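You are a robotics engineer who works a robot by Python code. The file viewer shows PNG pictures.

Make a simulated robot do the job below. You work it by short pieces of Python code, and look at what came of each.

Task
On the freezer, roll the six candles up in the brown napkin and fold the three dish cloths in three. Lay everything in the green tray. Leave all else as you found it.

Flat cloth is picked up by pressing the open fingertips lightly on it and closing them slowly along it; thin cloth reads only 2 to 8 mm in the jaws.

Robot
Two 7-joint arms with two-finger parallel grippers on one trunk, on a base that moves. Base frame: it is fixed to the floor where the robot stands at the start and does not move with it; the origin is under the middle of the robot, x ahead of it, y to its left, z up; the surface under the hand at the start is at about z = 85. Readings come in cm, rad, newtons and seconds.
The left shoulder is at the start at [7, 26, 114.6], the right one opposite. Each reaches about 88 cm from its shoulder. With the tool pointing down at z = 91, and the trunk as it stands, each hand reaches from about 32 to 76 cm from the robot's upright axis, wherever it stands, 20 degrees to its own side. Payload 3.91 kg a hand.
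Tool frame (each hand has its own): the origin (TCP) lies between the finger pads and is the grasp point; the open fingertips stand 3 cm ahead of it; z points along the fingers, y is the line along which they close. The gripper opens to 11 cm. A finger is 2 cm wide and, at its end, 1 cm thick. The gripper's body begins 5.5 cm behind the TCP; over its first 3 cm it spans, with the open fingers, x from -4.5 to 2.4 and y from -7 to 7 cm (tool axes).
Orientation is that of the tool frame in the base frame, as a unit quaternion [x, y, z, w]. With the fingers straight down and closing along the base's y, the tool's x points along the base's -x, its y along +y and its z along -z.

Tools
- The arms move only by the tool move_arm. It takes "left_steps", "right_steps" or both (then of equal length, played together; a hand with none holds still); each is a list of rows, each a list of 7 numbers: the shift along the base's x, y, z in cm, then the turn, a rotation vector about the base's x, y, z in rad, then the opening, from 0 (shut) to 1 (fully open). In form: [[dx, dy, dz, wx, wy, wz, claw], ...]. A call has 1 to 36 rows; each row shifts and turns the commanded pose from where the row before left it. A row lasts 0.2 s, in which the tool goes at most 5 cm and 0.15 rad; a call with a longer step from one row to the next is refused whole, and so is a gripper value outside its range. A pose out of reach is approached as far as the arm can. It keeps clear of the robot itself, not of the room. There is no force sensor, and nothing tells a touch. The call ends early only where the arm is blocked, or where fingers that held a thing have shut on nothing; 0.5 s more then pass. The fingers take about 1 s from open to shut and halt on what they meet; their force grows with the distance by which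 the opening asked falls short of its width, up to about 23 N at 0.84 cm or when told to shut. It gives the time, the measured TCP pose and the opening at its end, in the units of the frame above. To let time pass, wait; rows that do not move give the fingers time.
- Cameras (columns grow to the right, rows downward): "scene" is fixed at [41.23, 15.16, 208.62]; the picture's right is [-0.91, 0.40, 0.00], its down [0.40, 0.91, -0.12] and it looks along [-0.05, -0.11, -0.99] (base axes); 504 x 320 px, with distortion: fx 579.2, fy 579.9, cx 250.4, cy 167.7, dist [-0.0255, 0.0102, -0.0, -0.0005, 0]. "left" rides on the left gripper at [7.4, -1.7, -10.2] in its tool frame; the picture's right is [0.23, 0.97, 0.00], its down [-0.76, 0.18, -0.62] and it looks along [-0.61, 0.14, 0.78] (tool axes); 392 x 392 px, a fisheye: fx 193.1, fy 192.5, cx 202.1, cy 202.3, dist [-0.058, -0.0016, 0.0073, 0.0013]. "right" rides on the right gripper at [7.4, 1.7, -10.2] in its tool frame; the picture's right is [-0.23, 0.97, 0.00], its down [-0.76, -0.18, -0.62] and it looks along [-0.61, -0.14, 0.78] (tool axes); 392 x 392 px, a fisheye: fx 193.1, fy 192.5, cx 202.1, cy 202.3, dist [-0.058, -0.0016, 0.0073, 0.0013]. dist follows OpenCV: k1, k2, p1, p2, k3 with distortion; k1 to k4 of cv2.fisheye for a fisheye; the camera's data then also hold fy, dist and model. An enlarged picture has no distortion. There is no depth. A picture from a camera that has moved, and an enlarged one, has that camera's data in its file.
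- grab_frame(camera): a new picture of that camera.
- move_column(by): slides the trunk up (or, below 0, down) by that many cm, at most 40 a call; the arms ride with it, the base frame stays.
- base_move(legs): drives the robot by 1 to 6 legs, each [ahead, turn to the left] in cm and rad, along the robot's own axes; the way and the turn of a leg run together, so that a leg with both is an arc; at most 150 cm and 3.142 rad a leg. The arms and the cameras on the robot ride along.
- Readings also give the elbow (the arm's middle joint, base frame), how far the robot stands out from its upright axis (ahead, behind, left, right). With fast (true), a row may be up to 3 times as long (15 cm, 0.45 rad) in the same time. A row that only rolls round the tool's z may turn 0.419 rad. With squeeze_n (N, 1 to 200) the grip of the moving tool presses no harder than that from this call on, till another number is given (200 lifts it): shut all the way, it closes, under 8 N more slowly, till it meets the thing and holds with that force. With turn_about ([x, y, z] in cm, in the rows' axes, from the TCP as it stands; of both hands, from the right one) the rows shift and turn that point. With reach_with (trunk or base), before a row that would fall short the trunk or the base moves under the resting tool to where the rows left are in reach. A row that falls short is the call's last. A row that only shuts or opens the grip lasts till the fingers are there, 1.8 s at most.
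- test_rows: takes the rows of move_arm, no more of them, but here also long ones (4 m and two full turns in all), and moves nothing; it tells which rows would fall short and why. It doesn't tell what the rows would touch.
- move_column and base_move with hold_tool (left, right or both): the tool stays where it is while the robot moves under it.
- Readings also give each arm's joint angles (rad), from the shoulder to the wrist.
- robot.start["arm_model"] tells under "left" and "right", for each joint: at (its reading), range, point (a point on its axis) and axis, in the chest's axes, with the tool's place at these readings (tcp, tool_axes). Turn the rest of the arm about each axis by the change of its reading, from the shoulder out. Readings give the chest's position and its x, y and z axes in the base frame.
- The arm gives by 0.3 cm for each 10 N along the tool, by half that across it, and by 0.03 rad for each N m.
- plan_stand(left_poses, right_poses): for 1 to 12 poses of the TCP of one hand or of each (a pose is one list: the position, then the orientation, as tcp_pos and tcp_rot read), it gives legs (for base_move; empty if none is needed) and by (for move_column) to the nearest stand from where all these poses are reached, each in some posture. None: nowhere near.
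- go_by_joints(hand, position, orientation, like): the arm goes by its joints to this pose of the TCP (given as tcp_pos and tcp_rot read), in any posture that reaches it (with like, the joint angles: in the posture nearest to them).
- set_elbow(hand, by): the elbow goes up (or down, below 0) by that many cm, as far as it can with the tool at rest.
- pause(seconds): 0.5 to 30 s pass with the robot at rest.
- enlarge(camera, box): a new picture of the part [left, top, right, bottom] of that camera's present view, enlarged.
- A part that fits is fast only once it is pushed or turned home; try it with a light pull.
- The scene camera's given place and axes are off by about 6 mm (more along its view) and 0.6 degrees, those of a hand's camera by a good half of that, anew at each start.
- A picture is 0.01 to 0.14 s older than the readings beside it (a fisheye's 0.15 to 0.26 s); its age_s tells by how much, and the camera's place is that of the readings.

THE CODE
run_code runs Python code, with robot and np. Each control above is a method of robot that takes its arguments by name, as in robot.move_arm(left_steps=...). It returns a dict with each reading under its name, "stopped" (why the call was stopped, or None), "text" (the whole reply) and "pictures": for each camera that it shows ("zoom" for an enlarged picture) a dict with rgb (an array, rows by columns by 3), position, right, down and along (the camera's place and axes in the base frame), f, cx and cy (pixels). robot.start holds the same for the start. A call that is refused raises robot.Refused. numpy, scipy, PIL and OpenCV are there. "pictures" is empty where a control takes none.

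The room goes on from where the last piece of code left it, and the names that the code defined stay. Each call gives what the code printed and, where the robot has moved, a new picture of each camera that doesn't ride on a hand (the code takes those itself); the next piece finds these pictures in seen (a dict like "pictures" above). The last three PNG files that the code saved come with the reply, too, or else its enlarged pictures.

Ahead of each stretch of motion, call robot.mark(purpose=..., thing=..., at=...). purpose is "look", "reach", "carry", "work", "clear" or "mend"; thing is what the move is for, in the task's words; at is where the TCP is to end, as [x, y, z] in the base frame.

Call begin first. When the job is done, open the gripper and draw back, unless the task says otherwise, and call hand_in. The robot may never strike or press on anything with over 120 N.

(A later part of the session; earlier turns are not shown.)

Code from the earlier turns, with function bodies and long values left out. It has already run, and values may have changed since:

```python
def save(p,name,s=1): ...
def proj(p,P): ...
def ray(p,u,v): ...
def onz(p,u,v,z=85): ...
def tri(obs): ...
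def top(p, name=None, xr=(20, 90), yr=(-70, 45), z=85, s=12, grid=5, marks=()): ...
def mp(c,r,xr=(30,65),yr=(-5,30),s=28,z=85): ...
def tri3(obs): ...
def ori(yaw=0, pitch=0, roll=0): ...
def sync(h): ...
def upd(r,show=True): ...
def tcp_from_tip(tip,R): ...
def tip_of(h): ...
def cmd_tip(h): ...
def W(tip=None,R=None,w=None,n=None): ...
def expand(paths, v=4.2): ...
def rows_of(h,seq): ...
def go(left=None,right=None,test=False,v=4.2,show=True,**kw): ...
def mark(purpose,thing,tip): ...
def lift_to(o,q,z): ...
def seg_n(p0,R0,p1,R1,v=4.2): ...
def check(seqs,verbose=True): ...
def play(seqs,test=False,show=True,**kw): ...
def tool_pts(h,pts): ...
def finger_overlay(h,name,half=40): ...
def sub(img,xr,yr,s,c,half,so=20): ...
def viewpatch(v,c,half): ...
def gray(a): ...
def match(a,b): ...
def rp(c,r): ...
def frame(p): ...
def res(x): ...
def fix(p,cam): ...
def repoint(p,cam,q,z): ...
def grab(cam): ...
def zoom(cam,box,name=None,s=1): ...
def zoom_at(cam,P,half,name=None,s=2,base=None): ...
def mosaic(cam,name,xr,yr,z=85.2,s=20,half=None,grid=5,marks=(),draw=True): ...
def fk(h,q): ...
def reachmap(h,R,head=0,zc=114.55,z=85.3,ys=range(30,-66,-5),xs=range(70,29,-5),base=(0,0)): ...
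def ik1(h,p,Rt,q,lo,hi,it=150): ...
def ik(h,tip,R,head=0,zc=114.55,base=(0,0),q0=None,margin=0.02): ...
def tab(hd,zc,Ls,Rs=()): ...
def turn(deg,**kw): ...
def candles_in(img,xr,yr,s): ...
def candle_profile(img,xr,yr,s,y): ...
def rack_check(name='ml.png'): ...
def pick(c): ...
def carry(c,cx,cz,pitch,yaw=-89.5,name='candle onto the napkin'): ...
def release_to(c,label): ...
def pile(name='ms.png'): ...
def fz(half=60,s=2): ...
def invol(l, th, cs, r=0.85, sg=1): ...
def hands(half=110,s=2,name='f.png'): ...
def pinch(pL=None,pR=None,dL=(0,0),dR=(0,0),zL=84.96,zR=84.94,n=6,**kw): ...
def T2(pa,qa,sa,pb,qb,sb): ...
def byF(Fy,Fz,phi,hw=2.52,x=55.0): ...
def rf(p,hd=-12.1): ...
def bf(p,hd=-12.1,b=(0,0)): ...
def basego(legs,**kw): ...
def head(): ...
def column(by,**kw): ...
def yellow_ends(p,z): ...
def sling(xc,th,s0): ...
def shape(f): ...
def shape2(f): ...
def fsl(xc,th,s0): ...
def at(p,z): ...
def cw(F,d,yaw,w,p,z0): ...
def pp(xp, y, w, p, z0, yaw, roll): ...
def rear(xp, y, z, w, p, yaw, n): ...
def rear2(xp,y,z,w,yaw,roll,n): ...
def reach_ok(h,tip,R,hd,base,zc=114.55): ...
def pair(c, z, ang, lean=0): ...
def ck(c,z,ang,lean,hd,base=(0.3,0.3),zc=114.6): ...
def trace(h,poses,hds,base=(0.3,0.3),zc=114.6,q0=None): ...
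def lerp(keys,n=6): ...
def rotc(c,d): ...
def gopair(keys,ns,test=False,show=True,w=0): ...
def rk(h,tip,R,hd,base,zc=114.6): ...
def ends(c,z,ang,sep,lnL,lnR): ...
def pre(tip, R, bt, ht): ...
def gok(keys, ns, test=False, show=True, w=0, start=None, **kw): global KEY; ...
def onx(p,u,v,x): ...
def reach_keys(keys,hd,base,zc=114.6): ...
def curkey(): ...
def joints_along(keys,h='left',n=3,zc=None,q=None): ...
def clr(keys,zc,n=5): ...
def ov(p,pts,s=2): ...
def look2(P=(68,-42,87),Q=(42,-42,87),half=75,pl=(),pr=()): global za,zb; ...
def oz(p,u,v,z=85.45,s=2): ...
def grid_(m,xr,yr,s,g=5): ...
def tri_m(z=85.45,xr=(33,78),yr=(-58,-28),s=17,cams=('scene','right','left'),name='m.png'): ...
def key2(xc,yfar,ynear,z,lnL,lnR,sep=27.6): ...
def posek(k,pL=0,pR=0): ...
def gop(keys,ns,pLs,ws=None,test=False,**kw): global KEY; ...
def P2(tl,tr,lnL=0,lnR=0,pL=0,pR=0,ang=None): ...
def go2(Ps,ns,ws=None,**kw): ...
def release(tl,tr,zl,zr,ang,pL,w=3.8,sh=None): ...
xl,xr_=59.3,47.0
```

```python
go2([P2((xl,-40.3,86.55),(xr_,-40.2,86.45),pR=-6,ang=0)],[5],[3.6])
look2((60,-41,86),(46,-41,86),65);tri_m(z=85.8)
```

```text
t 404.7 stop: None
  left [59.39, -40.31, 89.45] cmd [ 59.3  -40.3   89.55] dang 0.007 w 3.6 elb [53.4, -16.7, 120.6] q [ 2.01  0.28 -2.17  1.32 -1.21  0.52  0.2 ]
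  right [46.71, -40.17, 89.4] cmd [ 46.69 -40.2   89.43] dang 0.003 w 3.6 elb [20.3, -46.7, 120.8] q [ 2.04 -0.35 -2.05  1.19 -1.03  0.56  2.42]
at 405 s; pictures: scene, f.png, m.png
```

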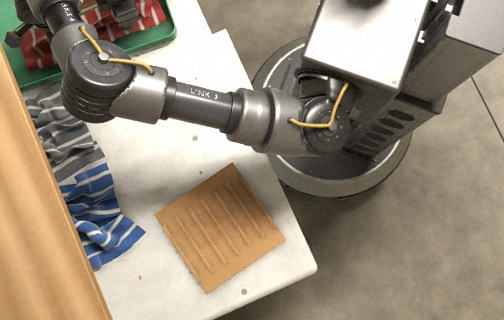

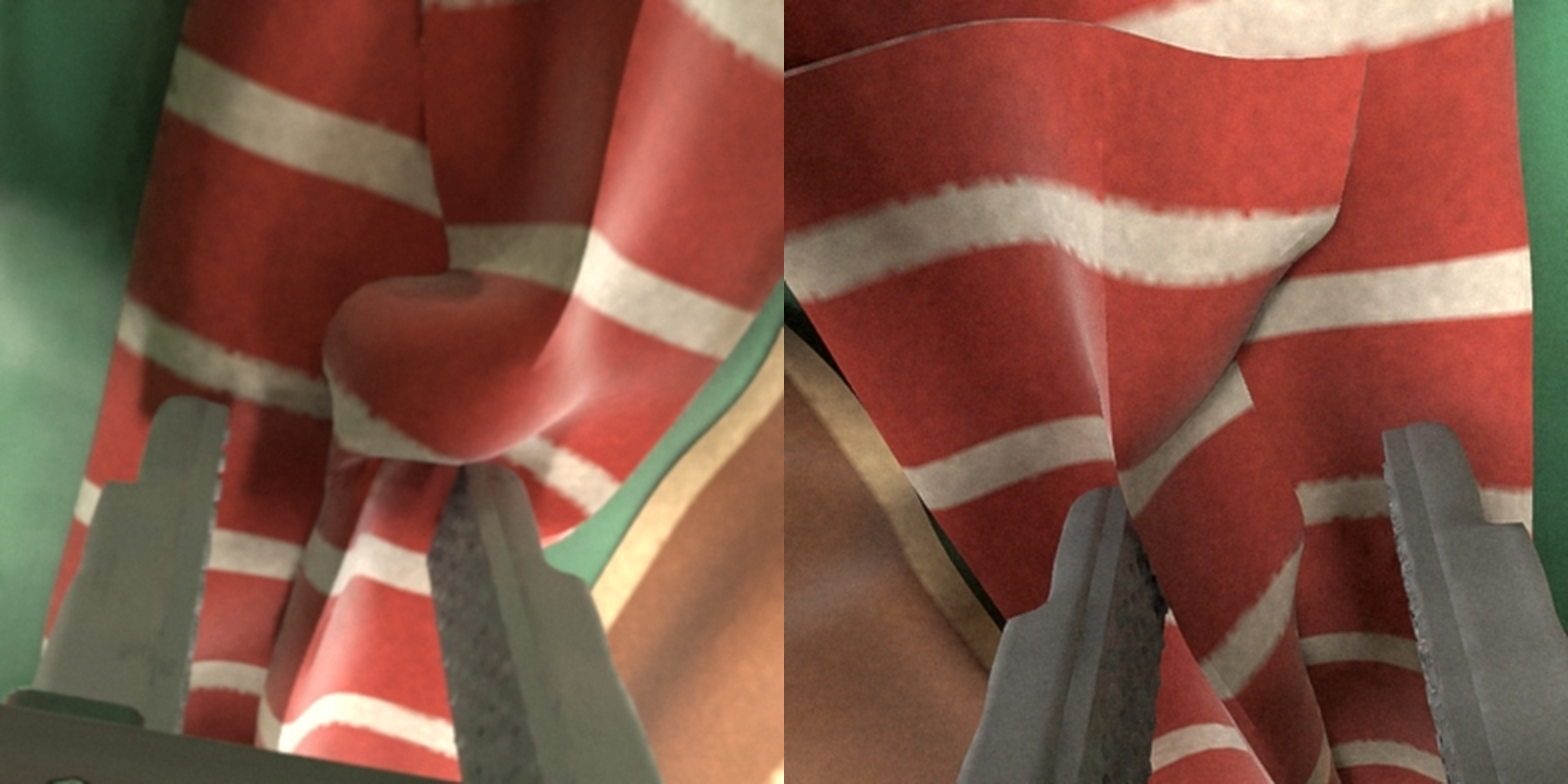

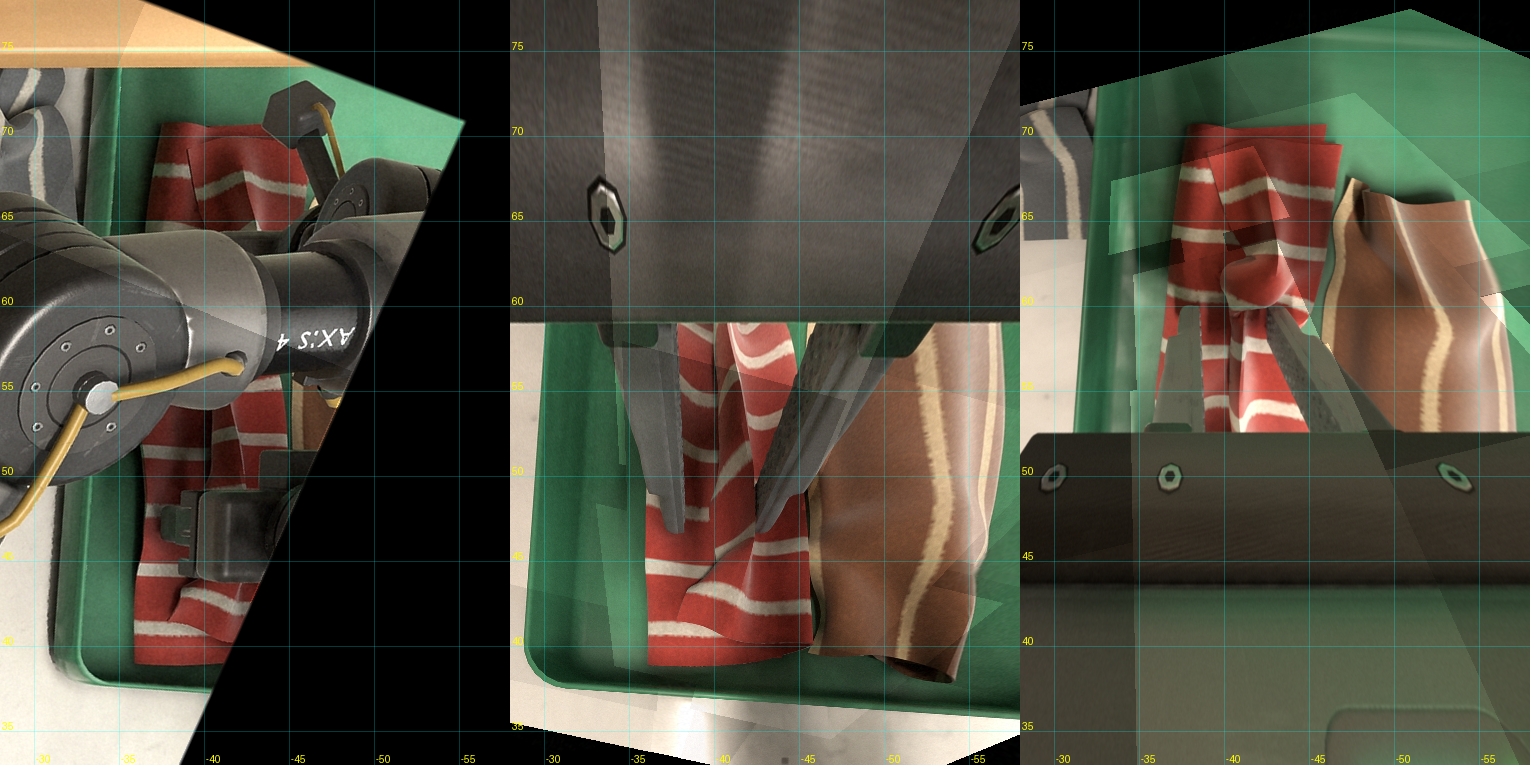

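```python
go2([P2((xl,-40.3,89.5),(xr_,-40.2,89.5),pR=-6,ang=0)],[2],[3.6])
look2((60,-41,86),(46,-41,86),80);tri_m(z=85.8)
```

```text
t 405.7 stop: None
  left [59.46, -40.34, 92.41] cmd [ 59.3 -40.3  92.5] dang 0.005 w 3.6 elb [52.6, -16.6, 122.31] q [ 2.06  0.27 -2.17  1.29 -1.25  0.57  0.17]
  right [46.77, -40.17, 92.44] cmd [ 46.69 -40.2   92.48] dang 0.005 w 3.6 elb [19.8, -46.1, 122.4] q [ 2.09 -0.35 -2.02  1.16 -1.07  0.62  2.4 ]
at 406 s; pictures: scene, f.png, m.png
```

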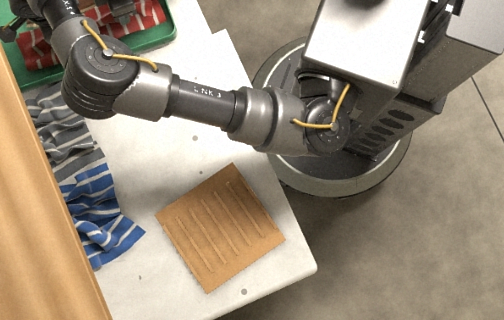

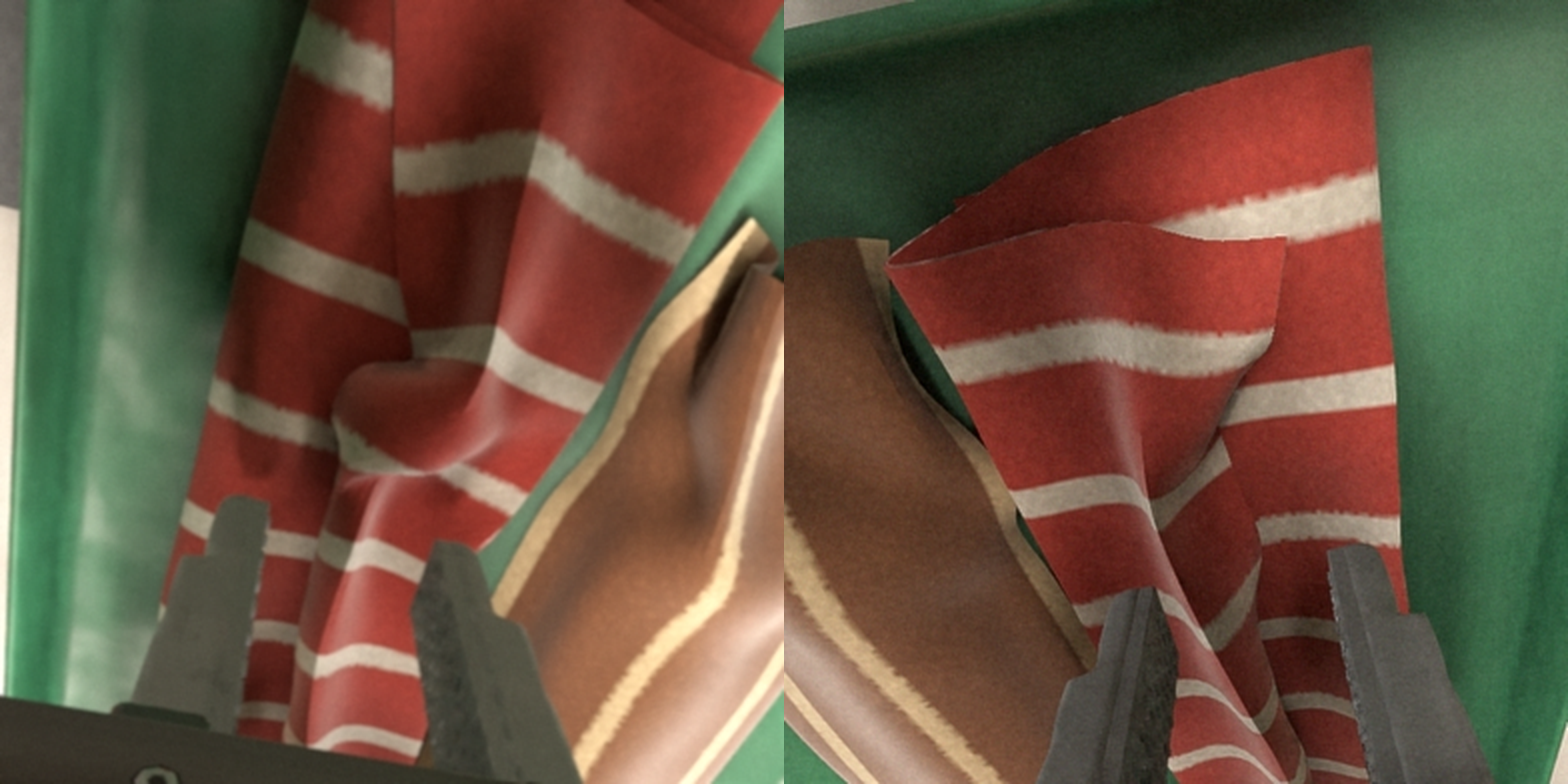

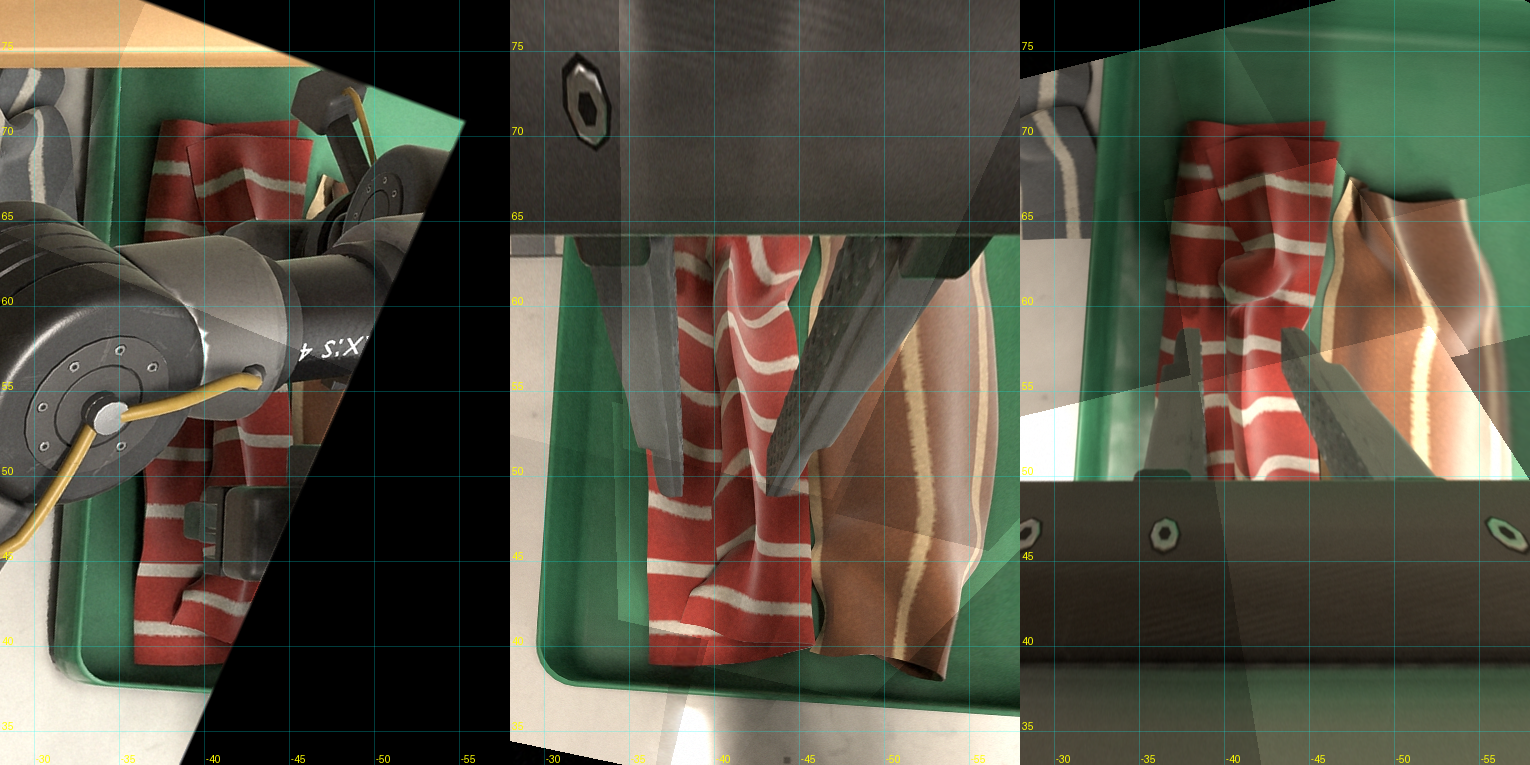

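```python
mark('mend','red dish cloth',(67.3,-42.3,87.8))
Ps=[P2((67.3,-42.3,88.2),(43.0,-41.6,88.2),pL=-4,ang=0)]
if go2(Ps,[3],[4.4],test=True):
    go2(Ps,[3],[4.4])
    look2((68,-42,86),(42,-41.5,86),60)
    s=36
    m1=grid_(mosaic('right',None,(36,52),(-50,-33),z=85.9,s=s,half=35,draw=False),(36,52),(-50,-33),s,1)
    m2=grid_(mosaic('left',None,(58,74),(-50,-33),z=85.9,s=s,half=35,draw=False),(58,74),(-50,-33),s,1)
    save(np.hstack([m1,m2]),'m.png')
```

```text
3 rows: every row is in reach
t 407.1 stop: None
  left [67.28, -42.29, 91.05] cmd [ 67.09 -42.3   91.19] dang 0.007 w 4.46 elb [50.7, -21.6, 118.8] q [ 1.96  0.13 -2.39  0.86 -1.21  0.72 -0.09]
  right [43.06, -41.56, 91.22] cmd [ 43.  -41.6  91.2] dang 0.004 w 4.46 elb [19.0, -47.8, 122.8] q [ 2.09 -0.3  -2.05  1.26 -1.09  0.66  2.4 ]
at 407 s; pictures: scene, f.png, m.png
```

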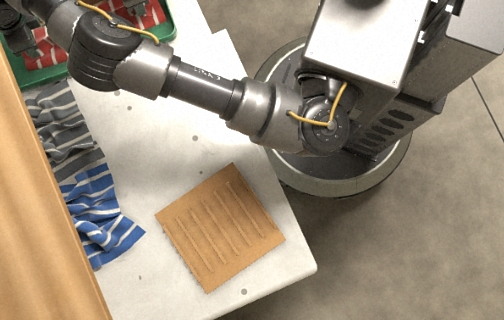

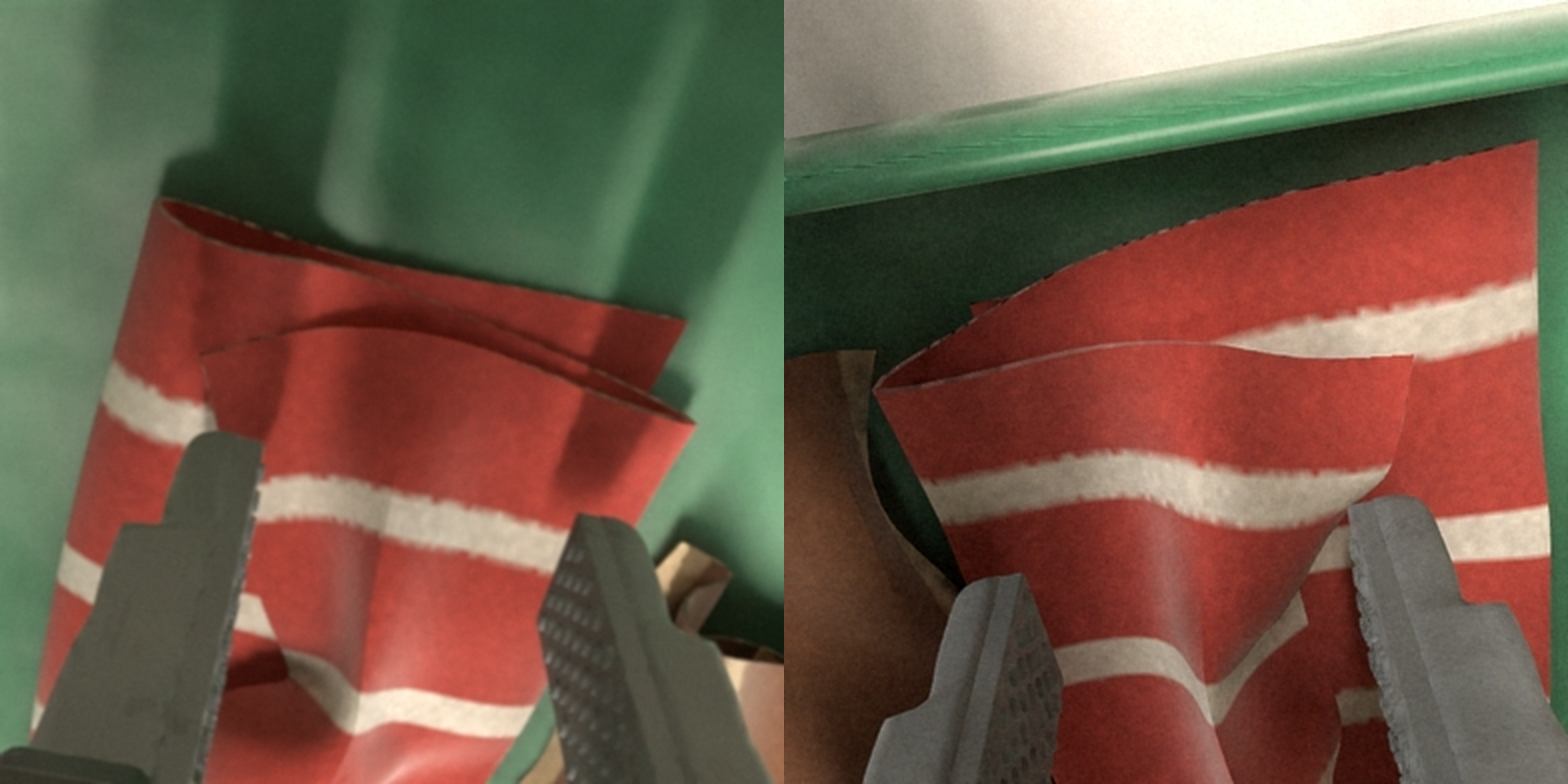

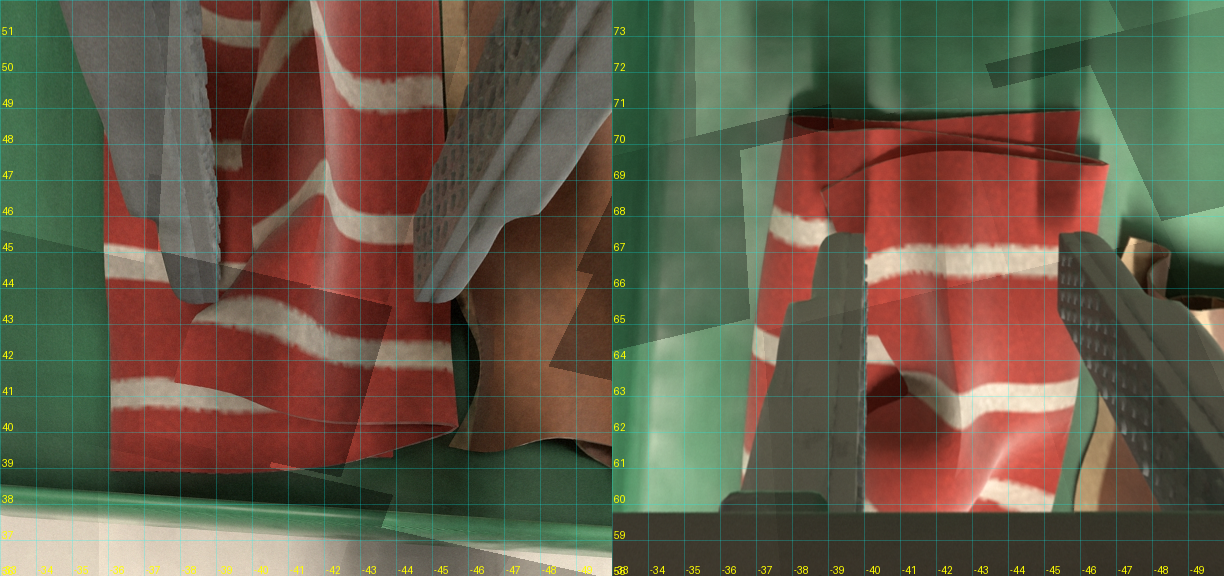

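```python
A=np.array([67.3,-41.9,86.12]);B=np.array([42.9,-41.0,86.02]);d=np.array([0,-.2,0])
go2([P2(A,B,pL=-4,ang=0),P2(A,B,pL=-4,ang=0),P2(A+d,B+d,pL=-4,ang=0),P2(A+d,B+d,pL=-4,ang=0)],[2,1,7,1],[4.0,4.0,0,0])
print(tip_of('left'),tip_of('right'))
look2((68,-42,86),(42,-41.5,86),60)
```

```text
t 411.4 stop: None
  left [67.22, -42.12, 89.0] cmd [ 67.09 -42.1   89.11] dang 0.006 w 0.25 elb [51.4, -21.3, 117.8] q [ 1.93  0.15 -2.37  0.88 -1.19  0.67 -0.06]
  right [42.93, -41.13, 89.16] cmd [ 42.9  -41.2   89.02] dang 0.007 w 0.29 elb [19.5, -48.1, 121.5] q [ 2.05 -0.3  -2.04  1.28 -1.09  0.61  2.42]
[ 67.41796916 -42.13219704  86.00656394] [ 42.92398207 -41.1120062   86.16006   ]
at 411 s; pictures: scene, f.png
```

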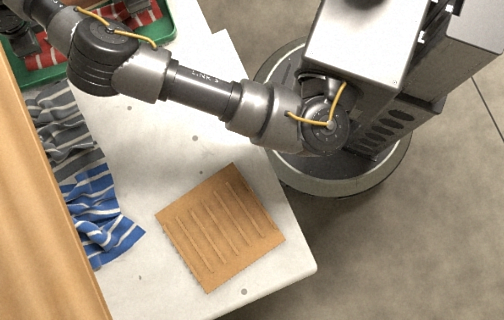

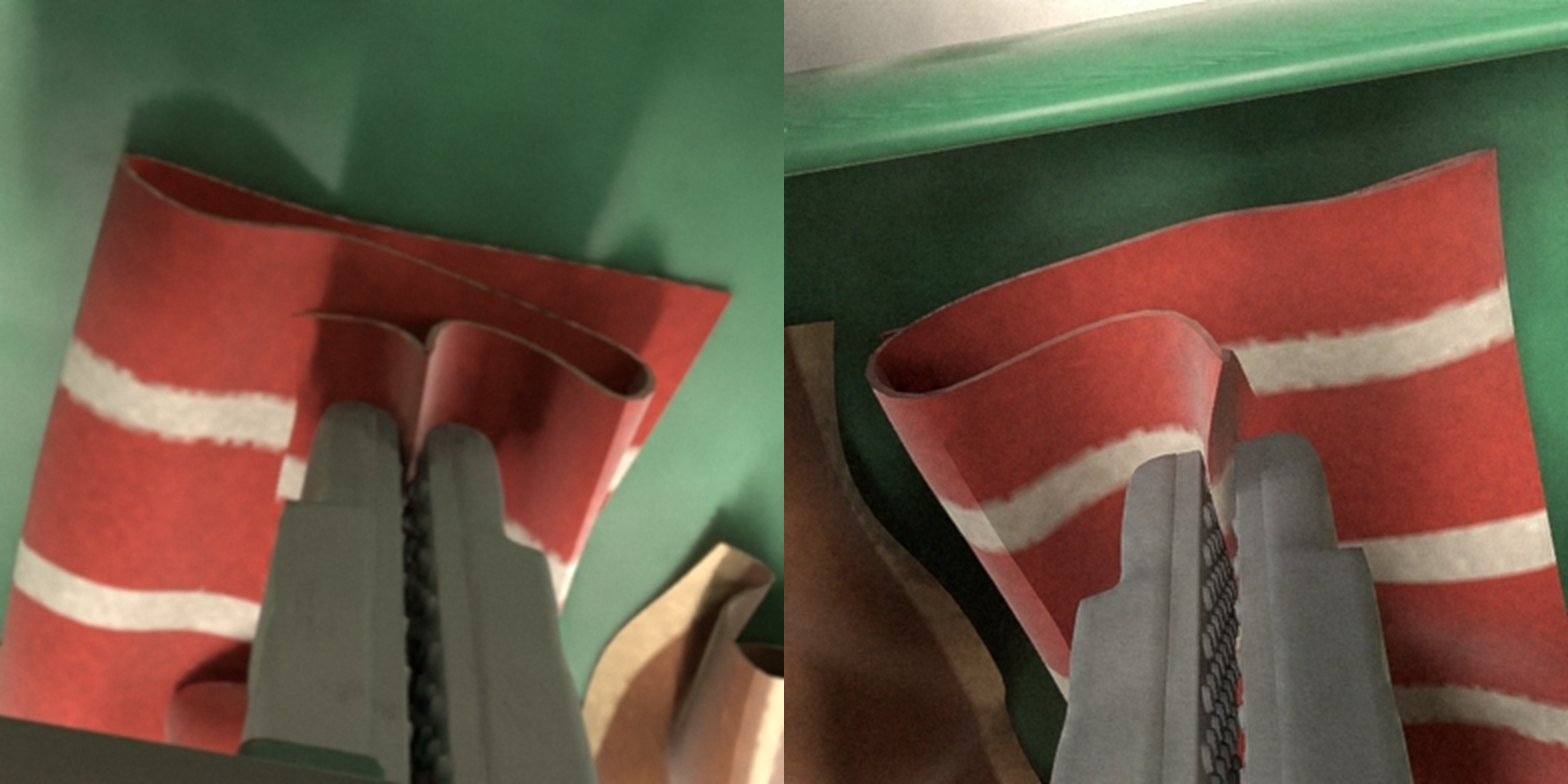

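```python
Kc=curkey();print(Kc.round(2))
for yy,ln in ((-56,55),(-54,50)):
    ks=[(55.3,-42.5,91,-1.5,26.0,8,-3),(55.3,-42.5,99,-3,26.6,28,-12),(55.3,-46,110.3,-3,26.6,50,-20),(55.3,yy,110.3,-3,26.6,ln,-20),(55.3,yy,106,-3,26.6,ln,-15),(55.3,-50,102.5,-3,26.6,40,-10),(55.3,-40,90,-3,26.6,10,0),(55.3,-38,88.5,-3,26.6,4,0),(55.3,-40,85.7,-3,26.6,0,0)]
    print(gop(ks,[3,3,5,3,2,3,6,2,2],[-4,-2,0,0,0,0,-2,-2,-2],test=True))
```

```text
[ 55.1  -41.65  86.07  -2.11  24.42  -0.15   0.  ]
29 rows: right hand would fall short: row 14 (row 14: joint 3 at its end (1 is at the shoulder); short by 0.9 cm and 0.0 rad; another posture of the arm reaches the last pose; with reach_with the robot looks for a place from which the rows are in reach)
False
29 rows: every row is in reach
True
at 411 s; pictures: scene
```

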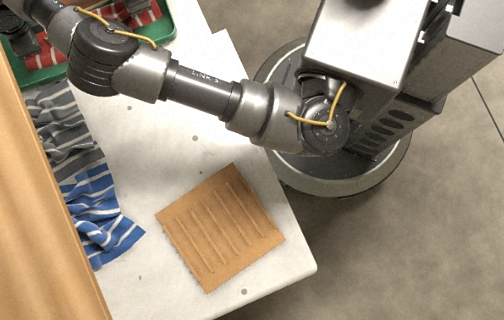

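```python
mark('mend','red dish cloth',(55.3,-40,85.7))
ks=[(55.3,-42.3,91,-1.5,26.0,8,-3),(55.3,-41.5,99,-3,26.6,28,-12),(55.3,-45,110.3,-3,26.6,50,-20),(55.3,-54,110.3,-3,26.6,50,-20)]
gop(ks,[3,3,5,4],[-4,-2,0,0])
look2((68,-52,95),(42,-52,95),80)
```

```text
t 414.9 stop: None
  left [68.85, -52.5, 112.0] cmd [ 68.7  -52.4  112.23] dang 0.003 w 0.25 elb [54.7, -12.7, 122.3] q [ 2.05  0.39 -1.87  0.86 -0.81  0.62  0.02]
  right [42.02, -54.42, 113.1] cmd [ 41.96 -54.33 113.12] dang 0.006 w 0.29 elb [14.0, -49.3, 129.4] q [ 2.31 -0.2  -2.55  0.76 -0.61  1.65  2.37]
at 417 s; pictures: scene, f.png
```

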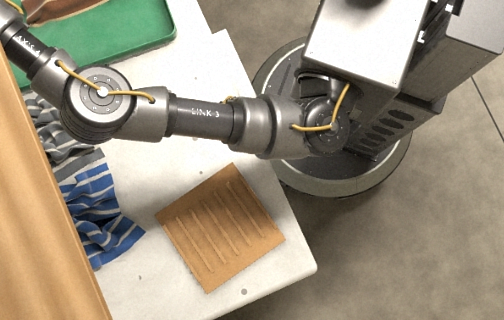

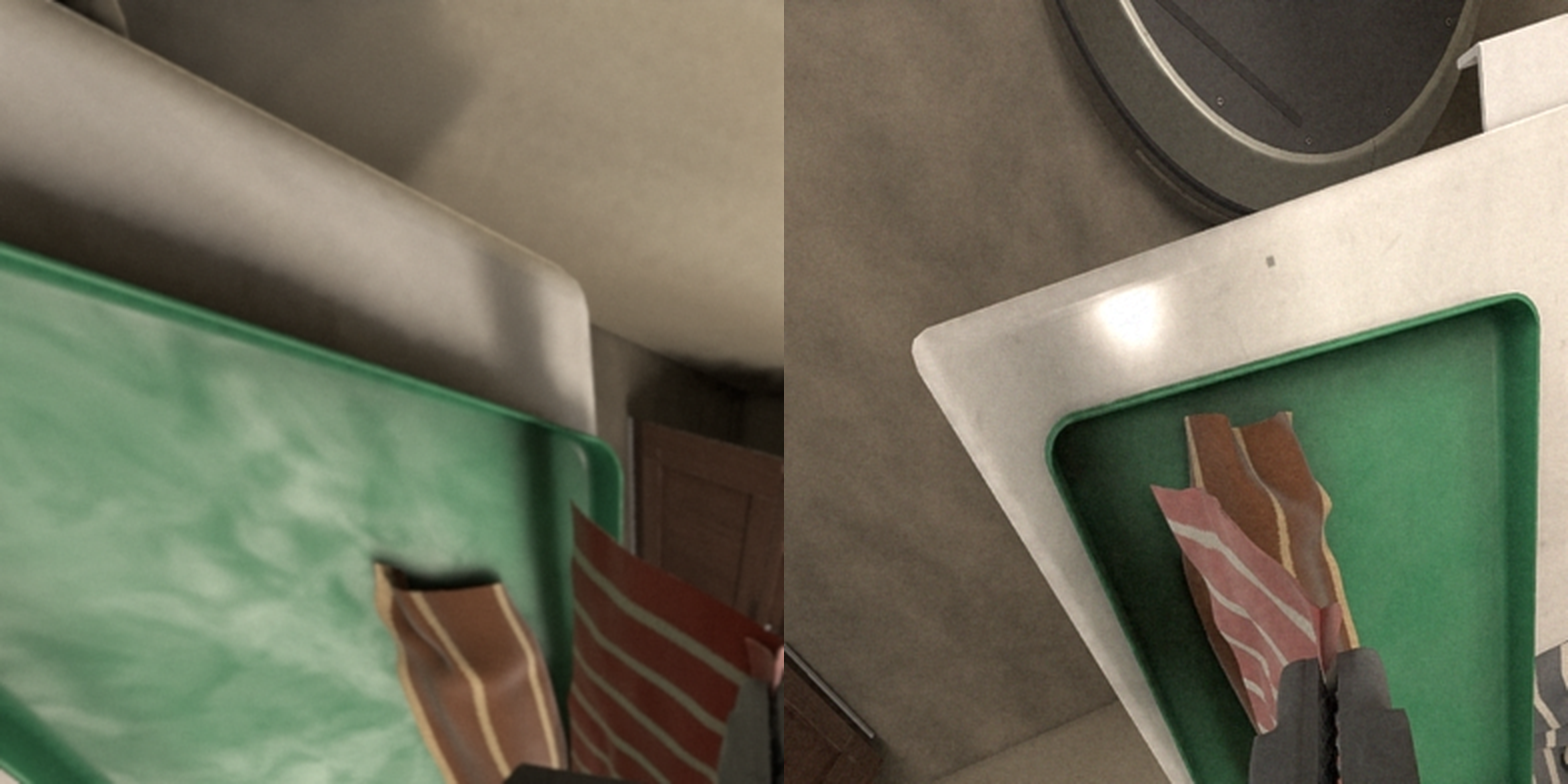

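```python
ks=[(55.3,-54,106,-3,26.6,48,-15),(55.3,-50,101.5,-3,26.6,38,-10),(55.3,-42.5,94,-3,26.6,20,-5),(55.3,-38.3,89.2,-3,26.6,5,0),(55.3,-38.5,88.0,-3,26.6,0,0),(55.3,-40.3,86.3,-3,26.6,0,0)]
gop(ks,[2,3,5,3,1,3],[0,0,0,-2,-2,-2])
look2((68,-42,86),(42,-42,86),80);tri_m(z=85.6)
```

```text
t 422.0 stop: None
  left [68.59, -40.99, 89.14] cmd [ 68.48 -40.99  89.3 ] dang 0.004 w 0.25 elb [51.8, -21.2, 117.0] q [ 1.91  0.15 -2.38  0.8  -1.23  0.72 -0.21]
  right [42.06, -39.62, 89.56] cmd [ 42.02 -39.6   89.3 ] dang 0.006 w 0.32 elb [19.1, -47.8, 122.6] q [ 2.08 -0.3  -2.03  1.36 -1.05  0.6   2.56]
at 422 s; pictures: scene, f.png, m.png
```

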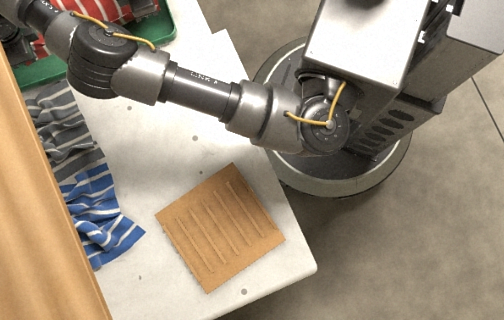

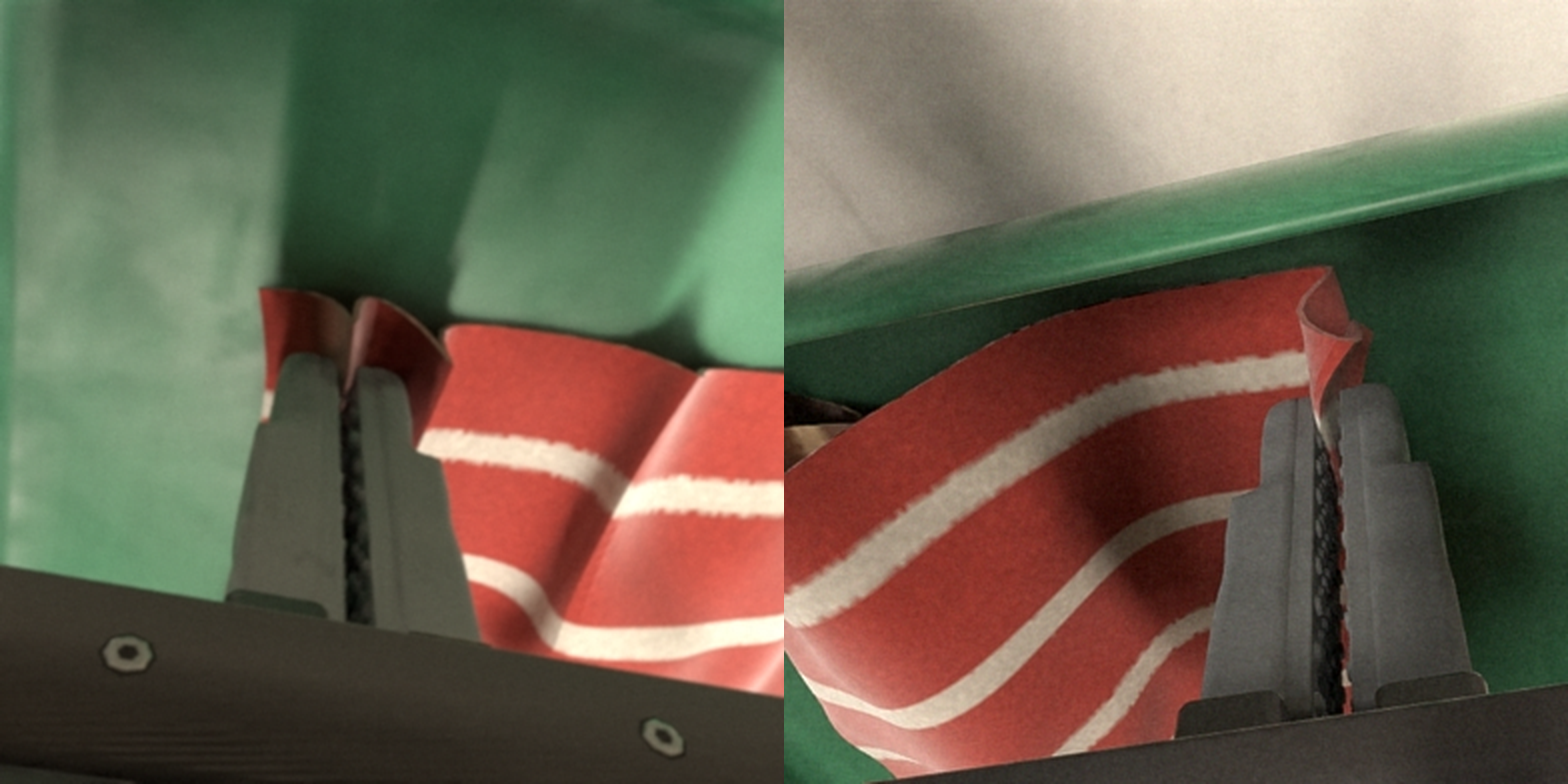

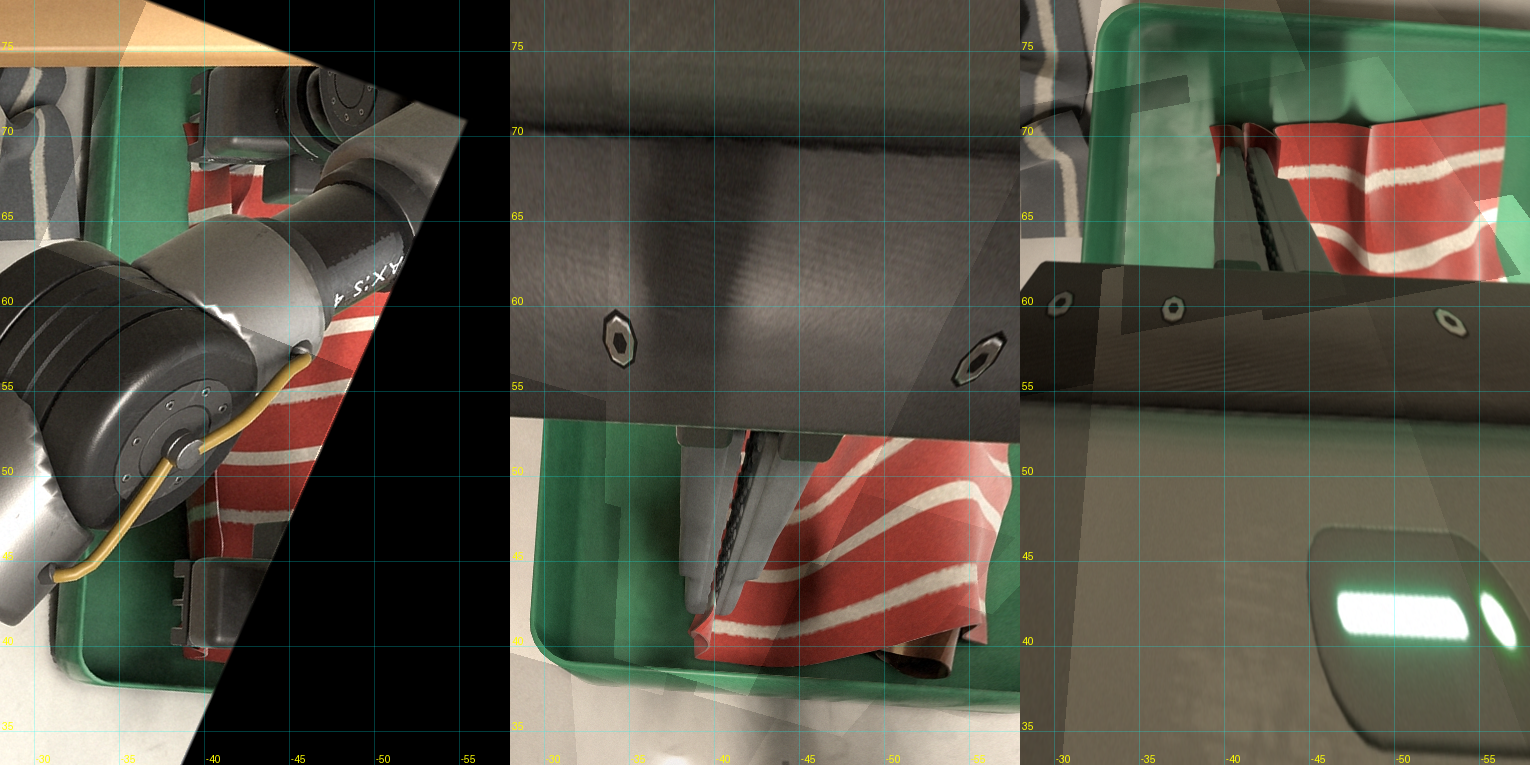

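```python
go2([P2((68.6,-40.0,86.2),(42.0,-37.7,86.5),pL=-2,ang=-3),P2((68.6,-40.0,85.8),(42.0,-37.7,85.9),pL=-2,ang=-3)],[2,1])
print(tip_of('left'),tip_of('right'))
look2((68,-41,86),(42,-40,86),60)
```

```text
t 423.3 stop: None
  left [68.62, -40.01, 88.76] cmd [ 68.5  -39.99  88.8 ] dang 0.004 w 0.25 elb [52.7, -19.9, 117.3] q [ 1.92  0.2  -2.34  0.86 -1.23  0.67 -0.19]
  right [41.99, -37.67, 89.06] cmd [ 42.  -37.7  88.9] dang 0.007 w 0.29 elb [19.6, -47.0, 122.3] q [ 2.07 -0.32 -2.01  1.37 -1.05  0.58  2.59]
[ 68.72160673 -40.02453666  85.76175639] [ 42.00829939 -37.65847594  86.06007795]
at 423 s; pictures: scene, f.png
```

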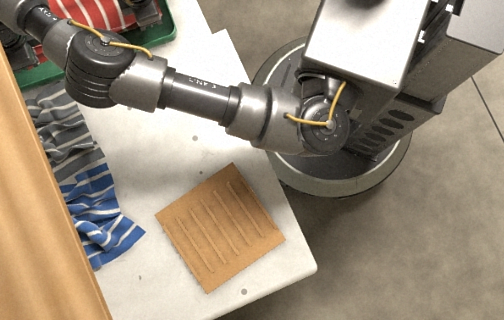

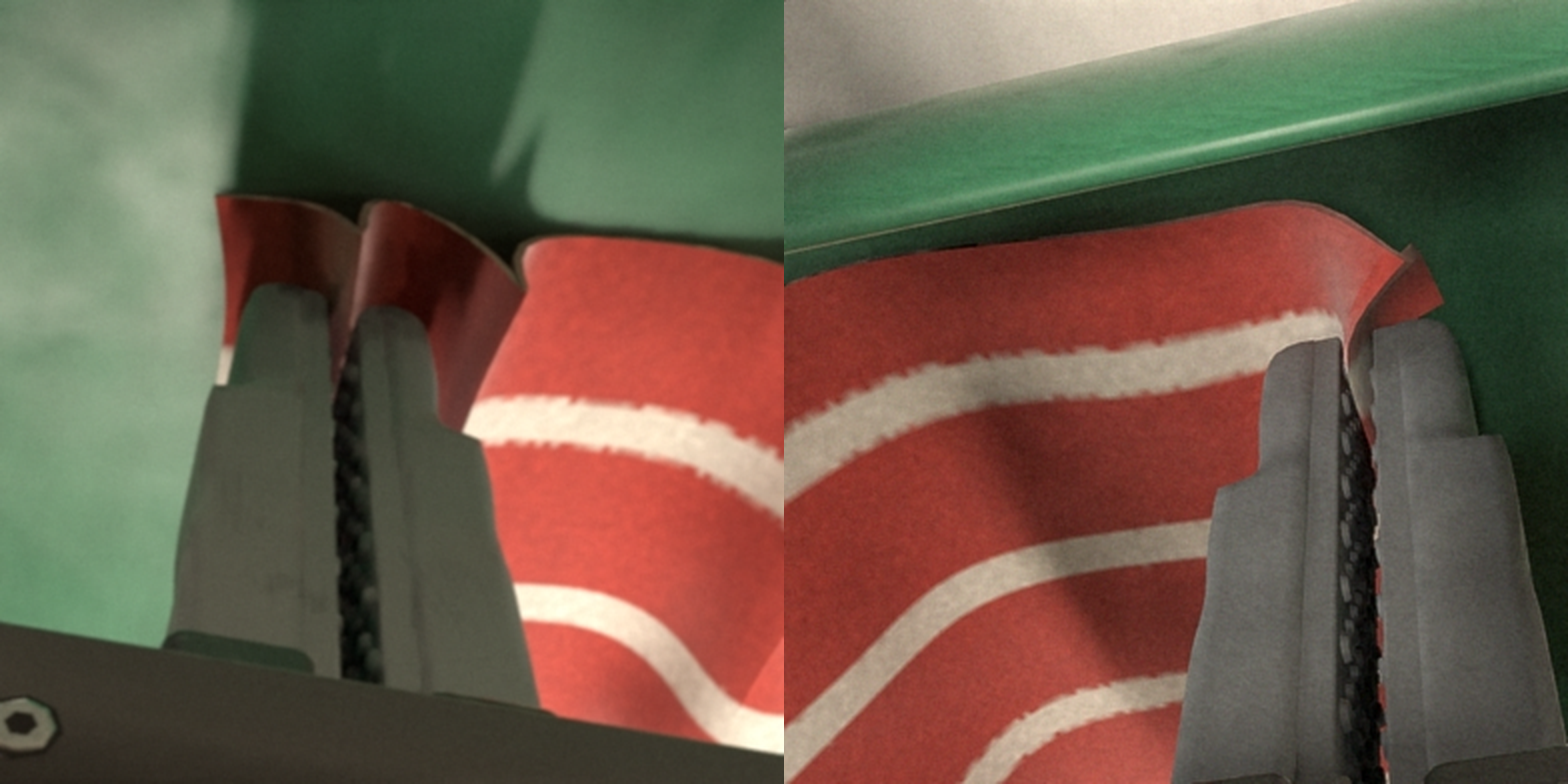

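```python
go([W((68.68,-38.4,85.62),None,3.4,6),W((68.68,-38.4,88.4),None,3.4,1),W((68.6,-42.6,88.4),None,4.6,2)],
   [W((42.06,-36.5,85.8),None,2.6,6),W((42.06,-36.5,88.4),None,2.6,1),W((41.4,-40.5,88.4),None,4.6,2)])
look2((68,-41,86),(42,-40,86),70)
def ends_m(z=85.6,s=36,yr=(-50,-33),a=(36,52),b=(58,74)):
    m1=grid_(mosaic('right',None,a,yr,z=z,s=s,half=35,draw=False),a,yr,s,1)
    m2=grid_(mosaic('left',None,b,yr,z=z,s=s,half=35,draw=False),b,yr,s,1)
    save(np.hstack([m1,m2]),'m.png')
ends_m()
```

```text
t 425.9 stop: None
  left [68.67, -42.62, 91.25] cmd [ 68.5  -42.59  91.4 ] dang 0.003 w 4.57 elb [49.5, -23.9, 116.9] q [ 1.91  0.05 -2.53  0.65 -1.21  0.91 -0.24]
  right [41.46, -40.5, 91.33] cmd [ 41.4 -40.5  91.4] dang 0.002 w 4.57 elb [18.3, -48.5, 123.7] q [ 2.11 -0.27 -2.01  1.37 -1.09  0.62  2.53]
at 426 s; pictures: scene, f.png, m.png
```

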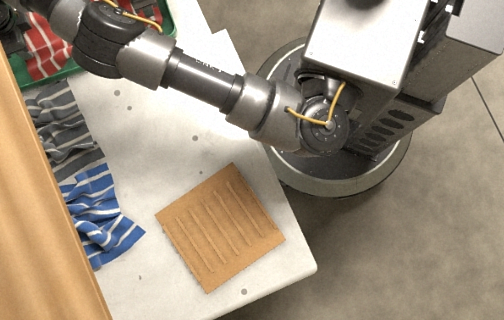

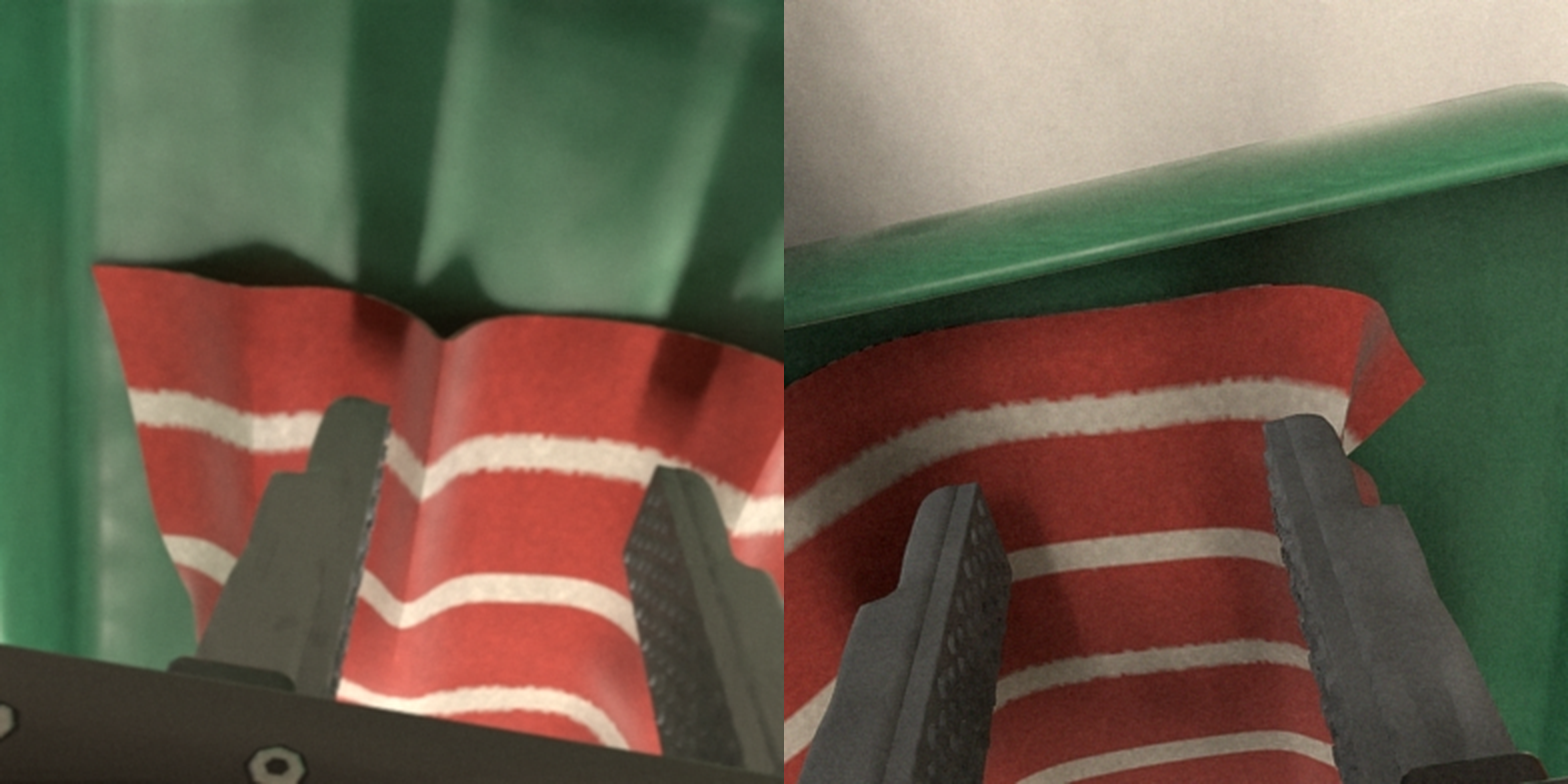

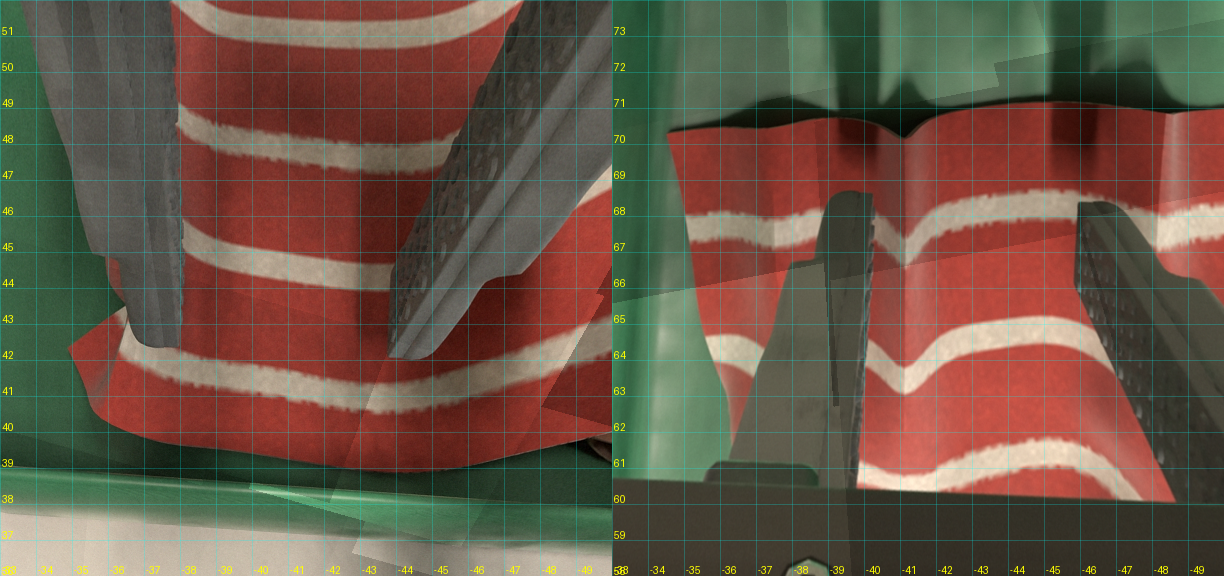

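```python
A=np.array([68.9,-42.25,85.55]);B=np.array([41.4,-41.1,85.47]);up=np.array([0,0,.8])
Ps=[P2(A+up,B+up,pL=-3,ang=-2),P2(A,B,pL=-3,ang=-2),P2(A,B,pL=-3,ang=-2),P2(A,B,pL=-3,ang=-2),P2(A,B,pL=-3,ang=-2)]
go2(Ps,[2,1,1,8,1],[4.3,4.3,4.3,0,0])
print(tip_of('left'),tip_of('right'))
look2((68,-42,86),(42,-41,86),65)
```

```text
t 430.6 stop: None
  left [68.78, -42.21, 88.62] cmd [ 68.74 -42.24  88.55] dang 0.005 w 0.29 elb [50.7, -22.9, 115.8] q [ 1.88  0.1  -2.42  0.71 -1.22  0.76 -0.2 ]
  right [41.38, -41.02, 88.56] cmd [ 41.4  -41.1   88.47] dang 0.005 w 0.25 elb [18.8, -49.1, 122.2] q [ 2.06 -0.27 -2.05  1.38 -1.04  0.58  2.52]
[ 68.94799311 -42.21269058  85.62470852] [ 41.3742057  -41.00790156  85.56002999]
at 431 s; pictures: scene, f.png
```

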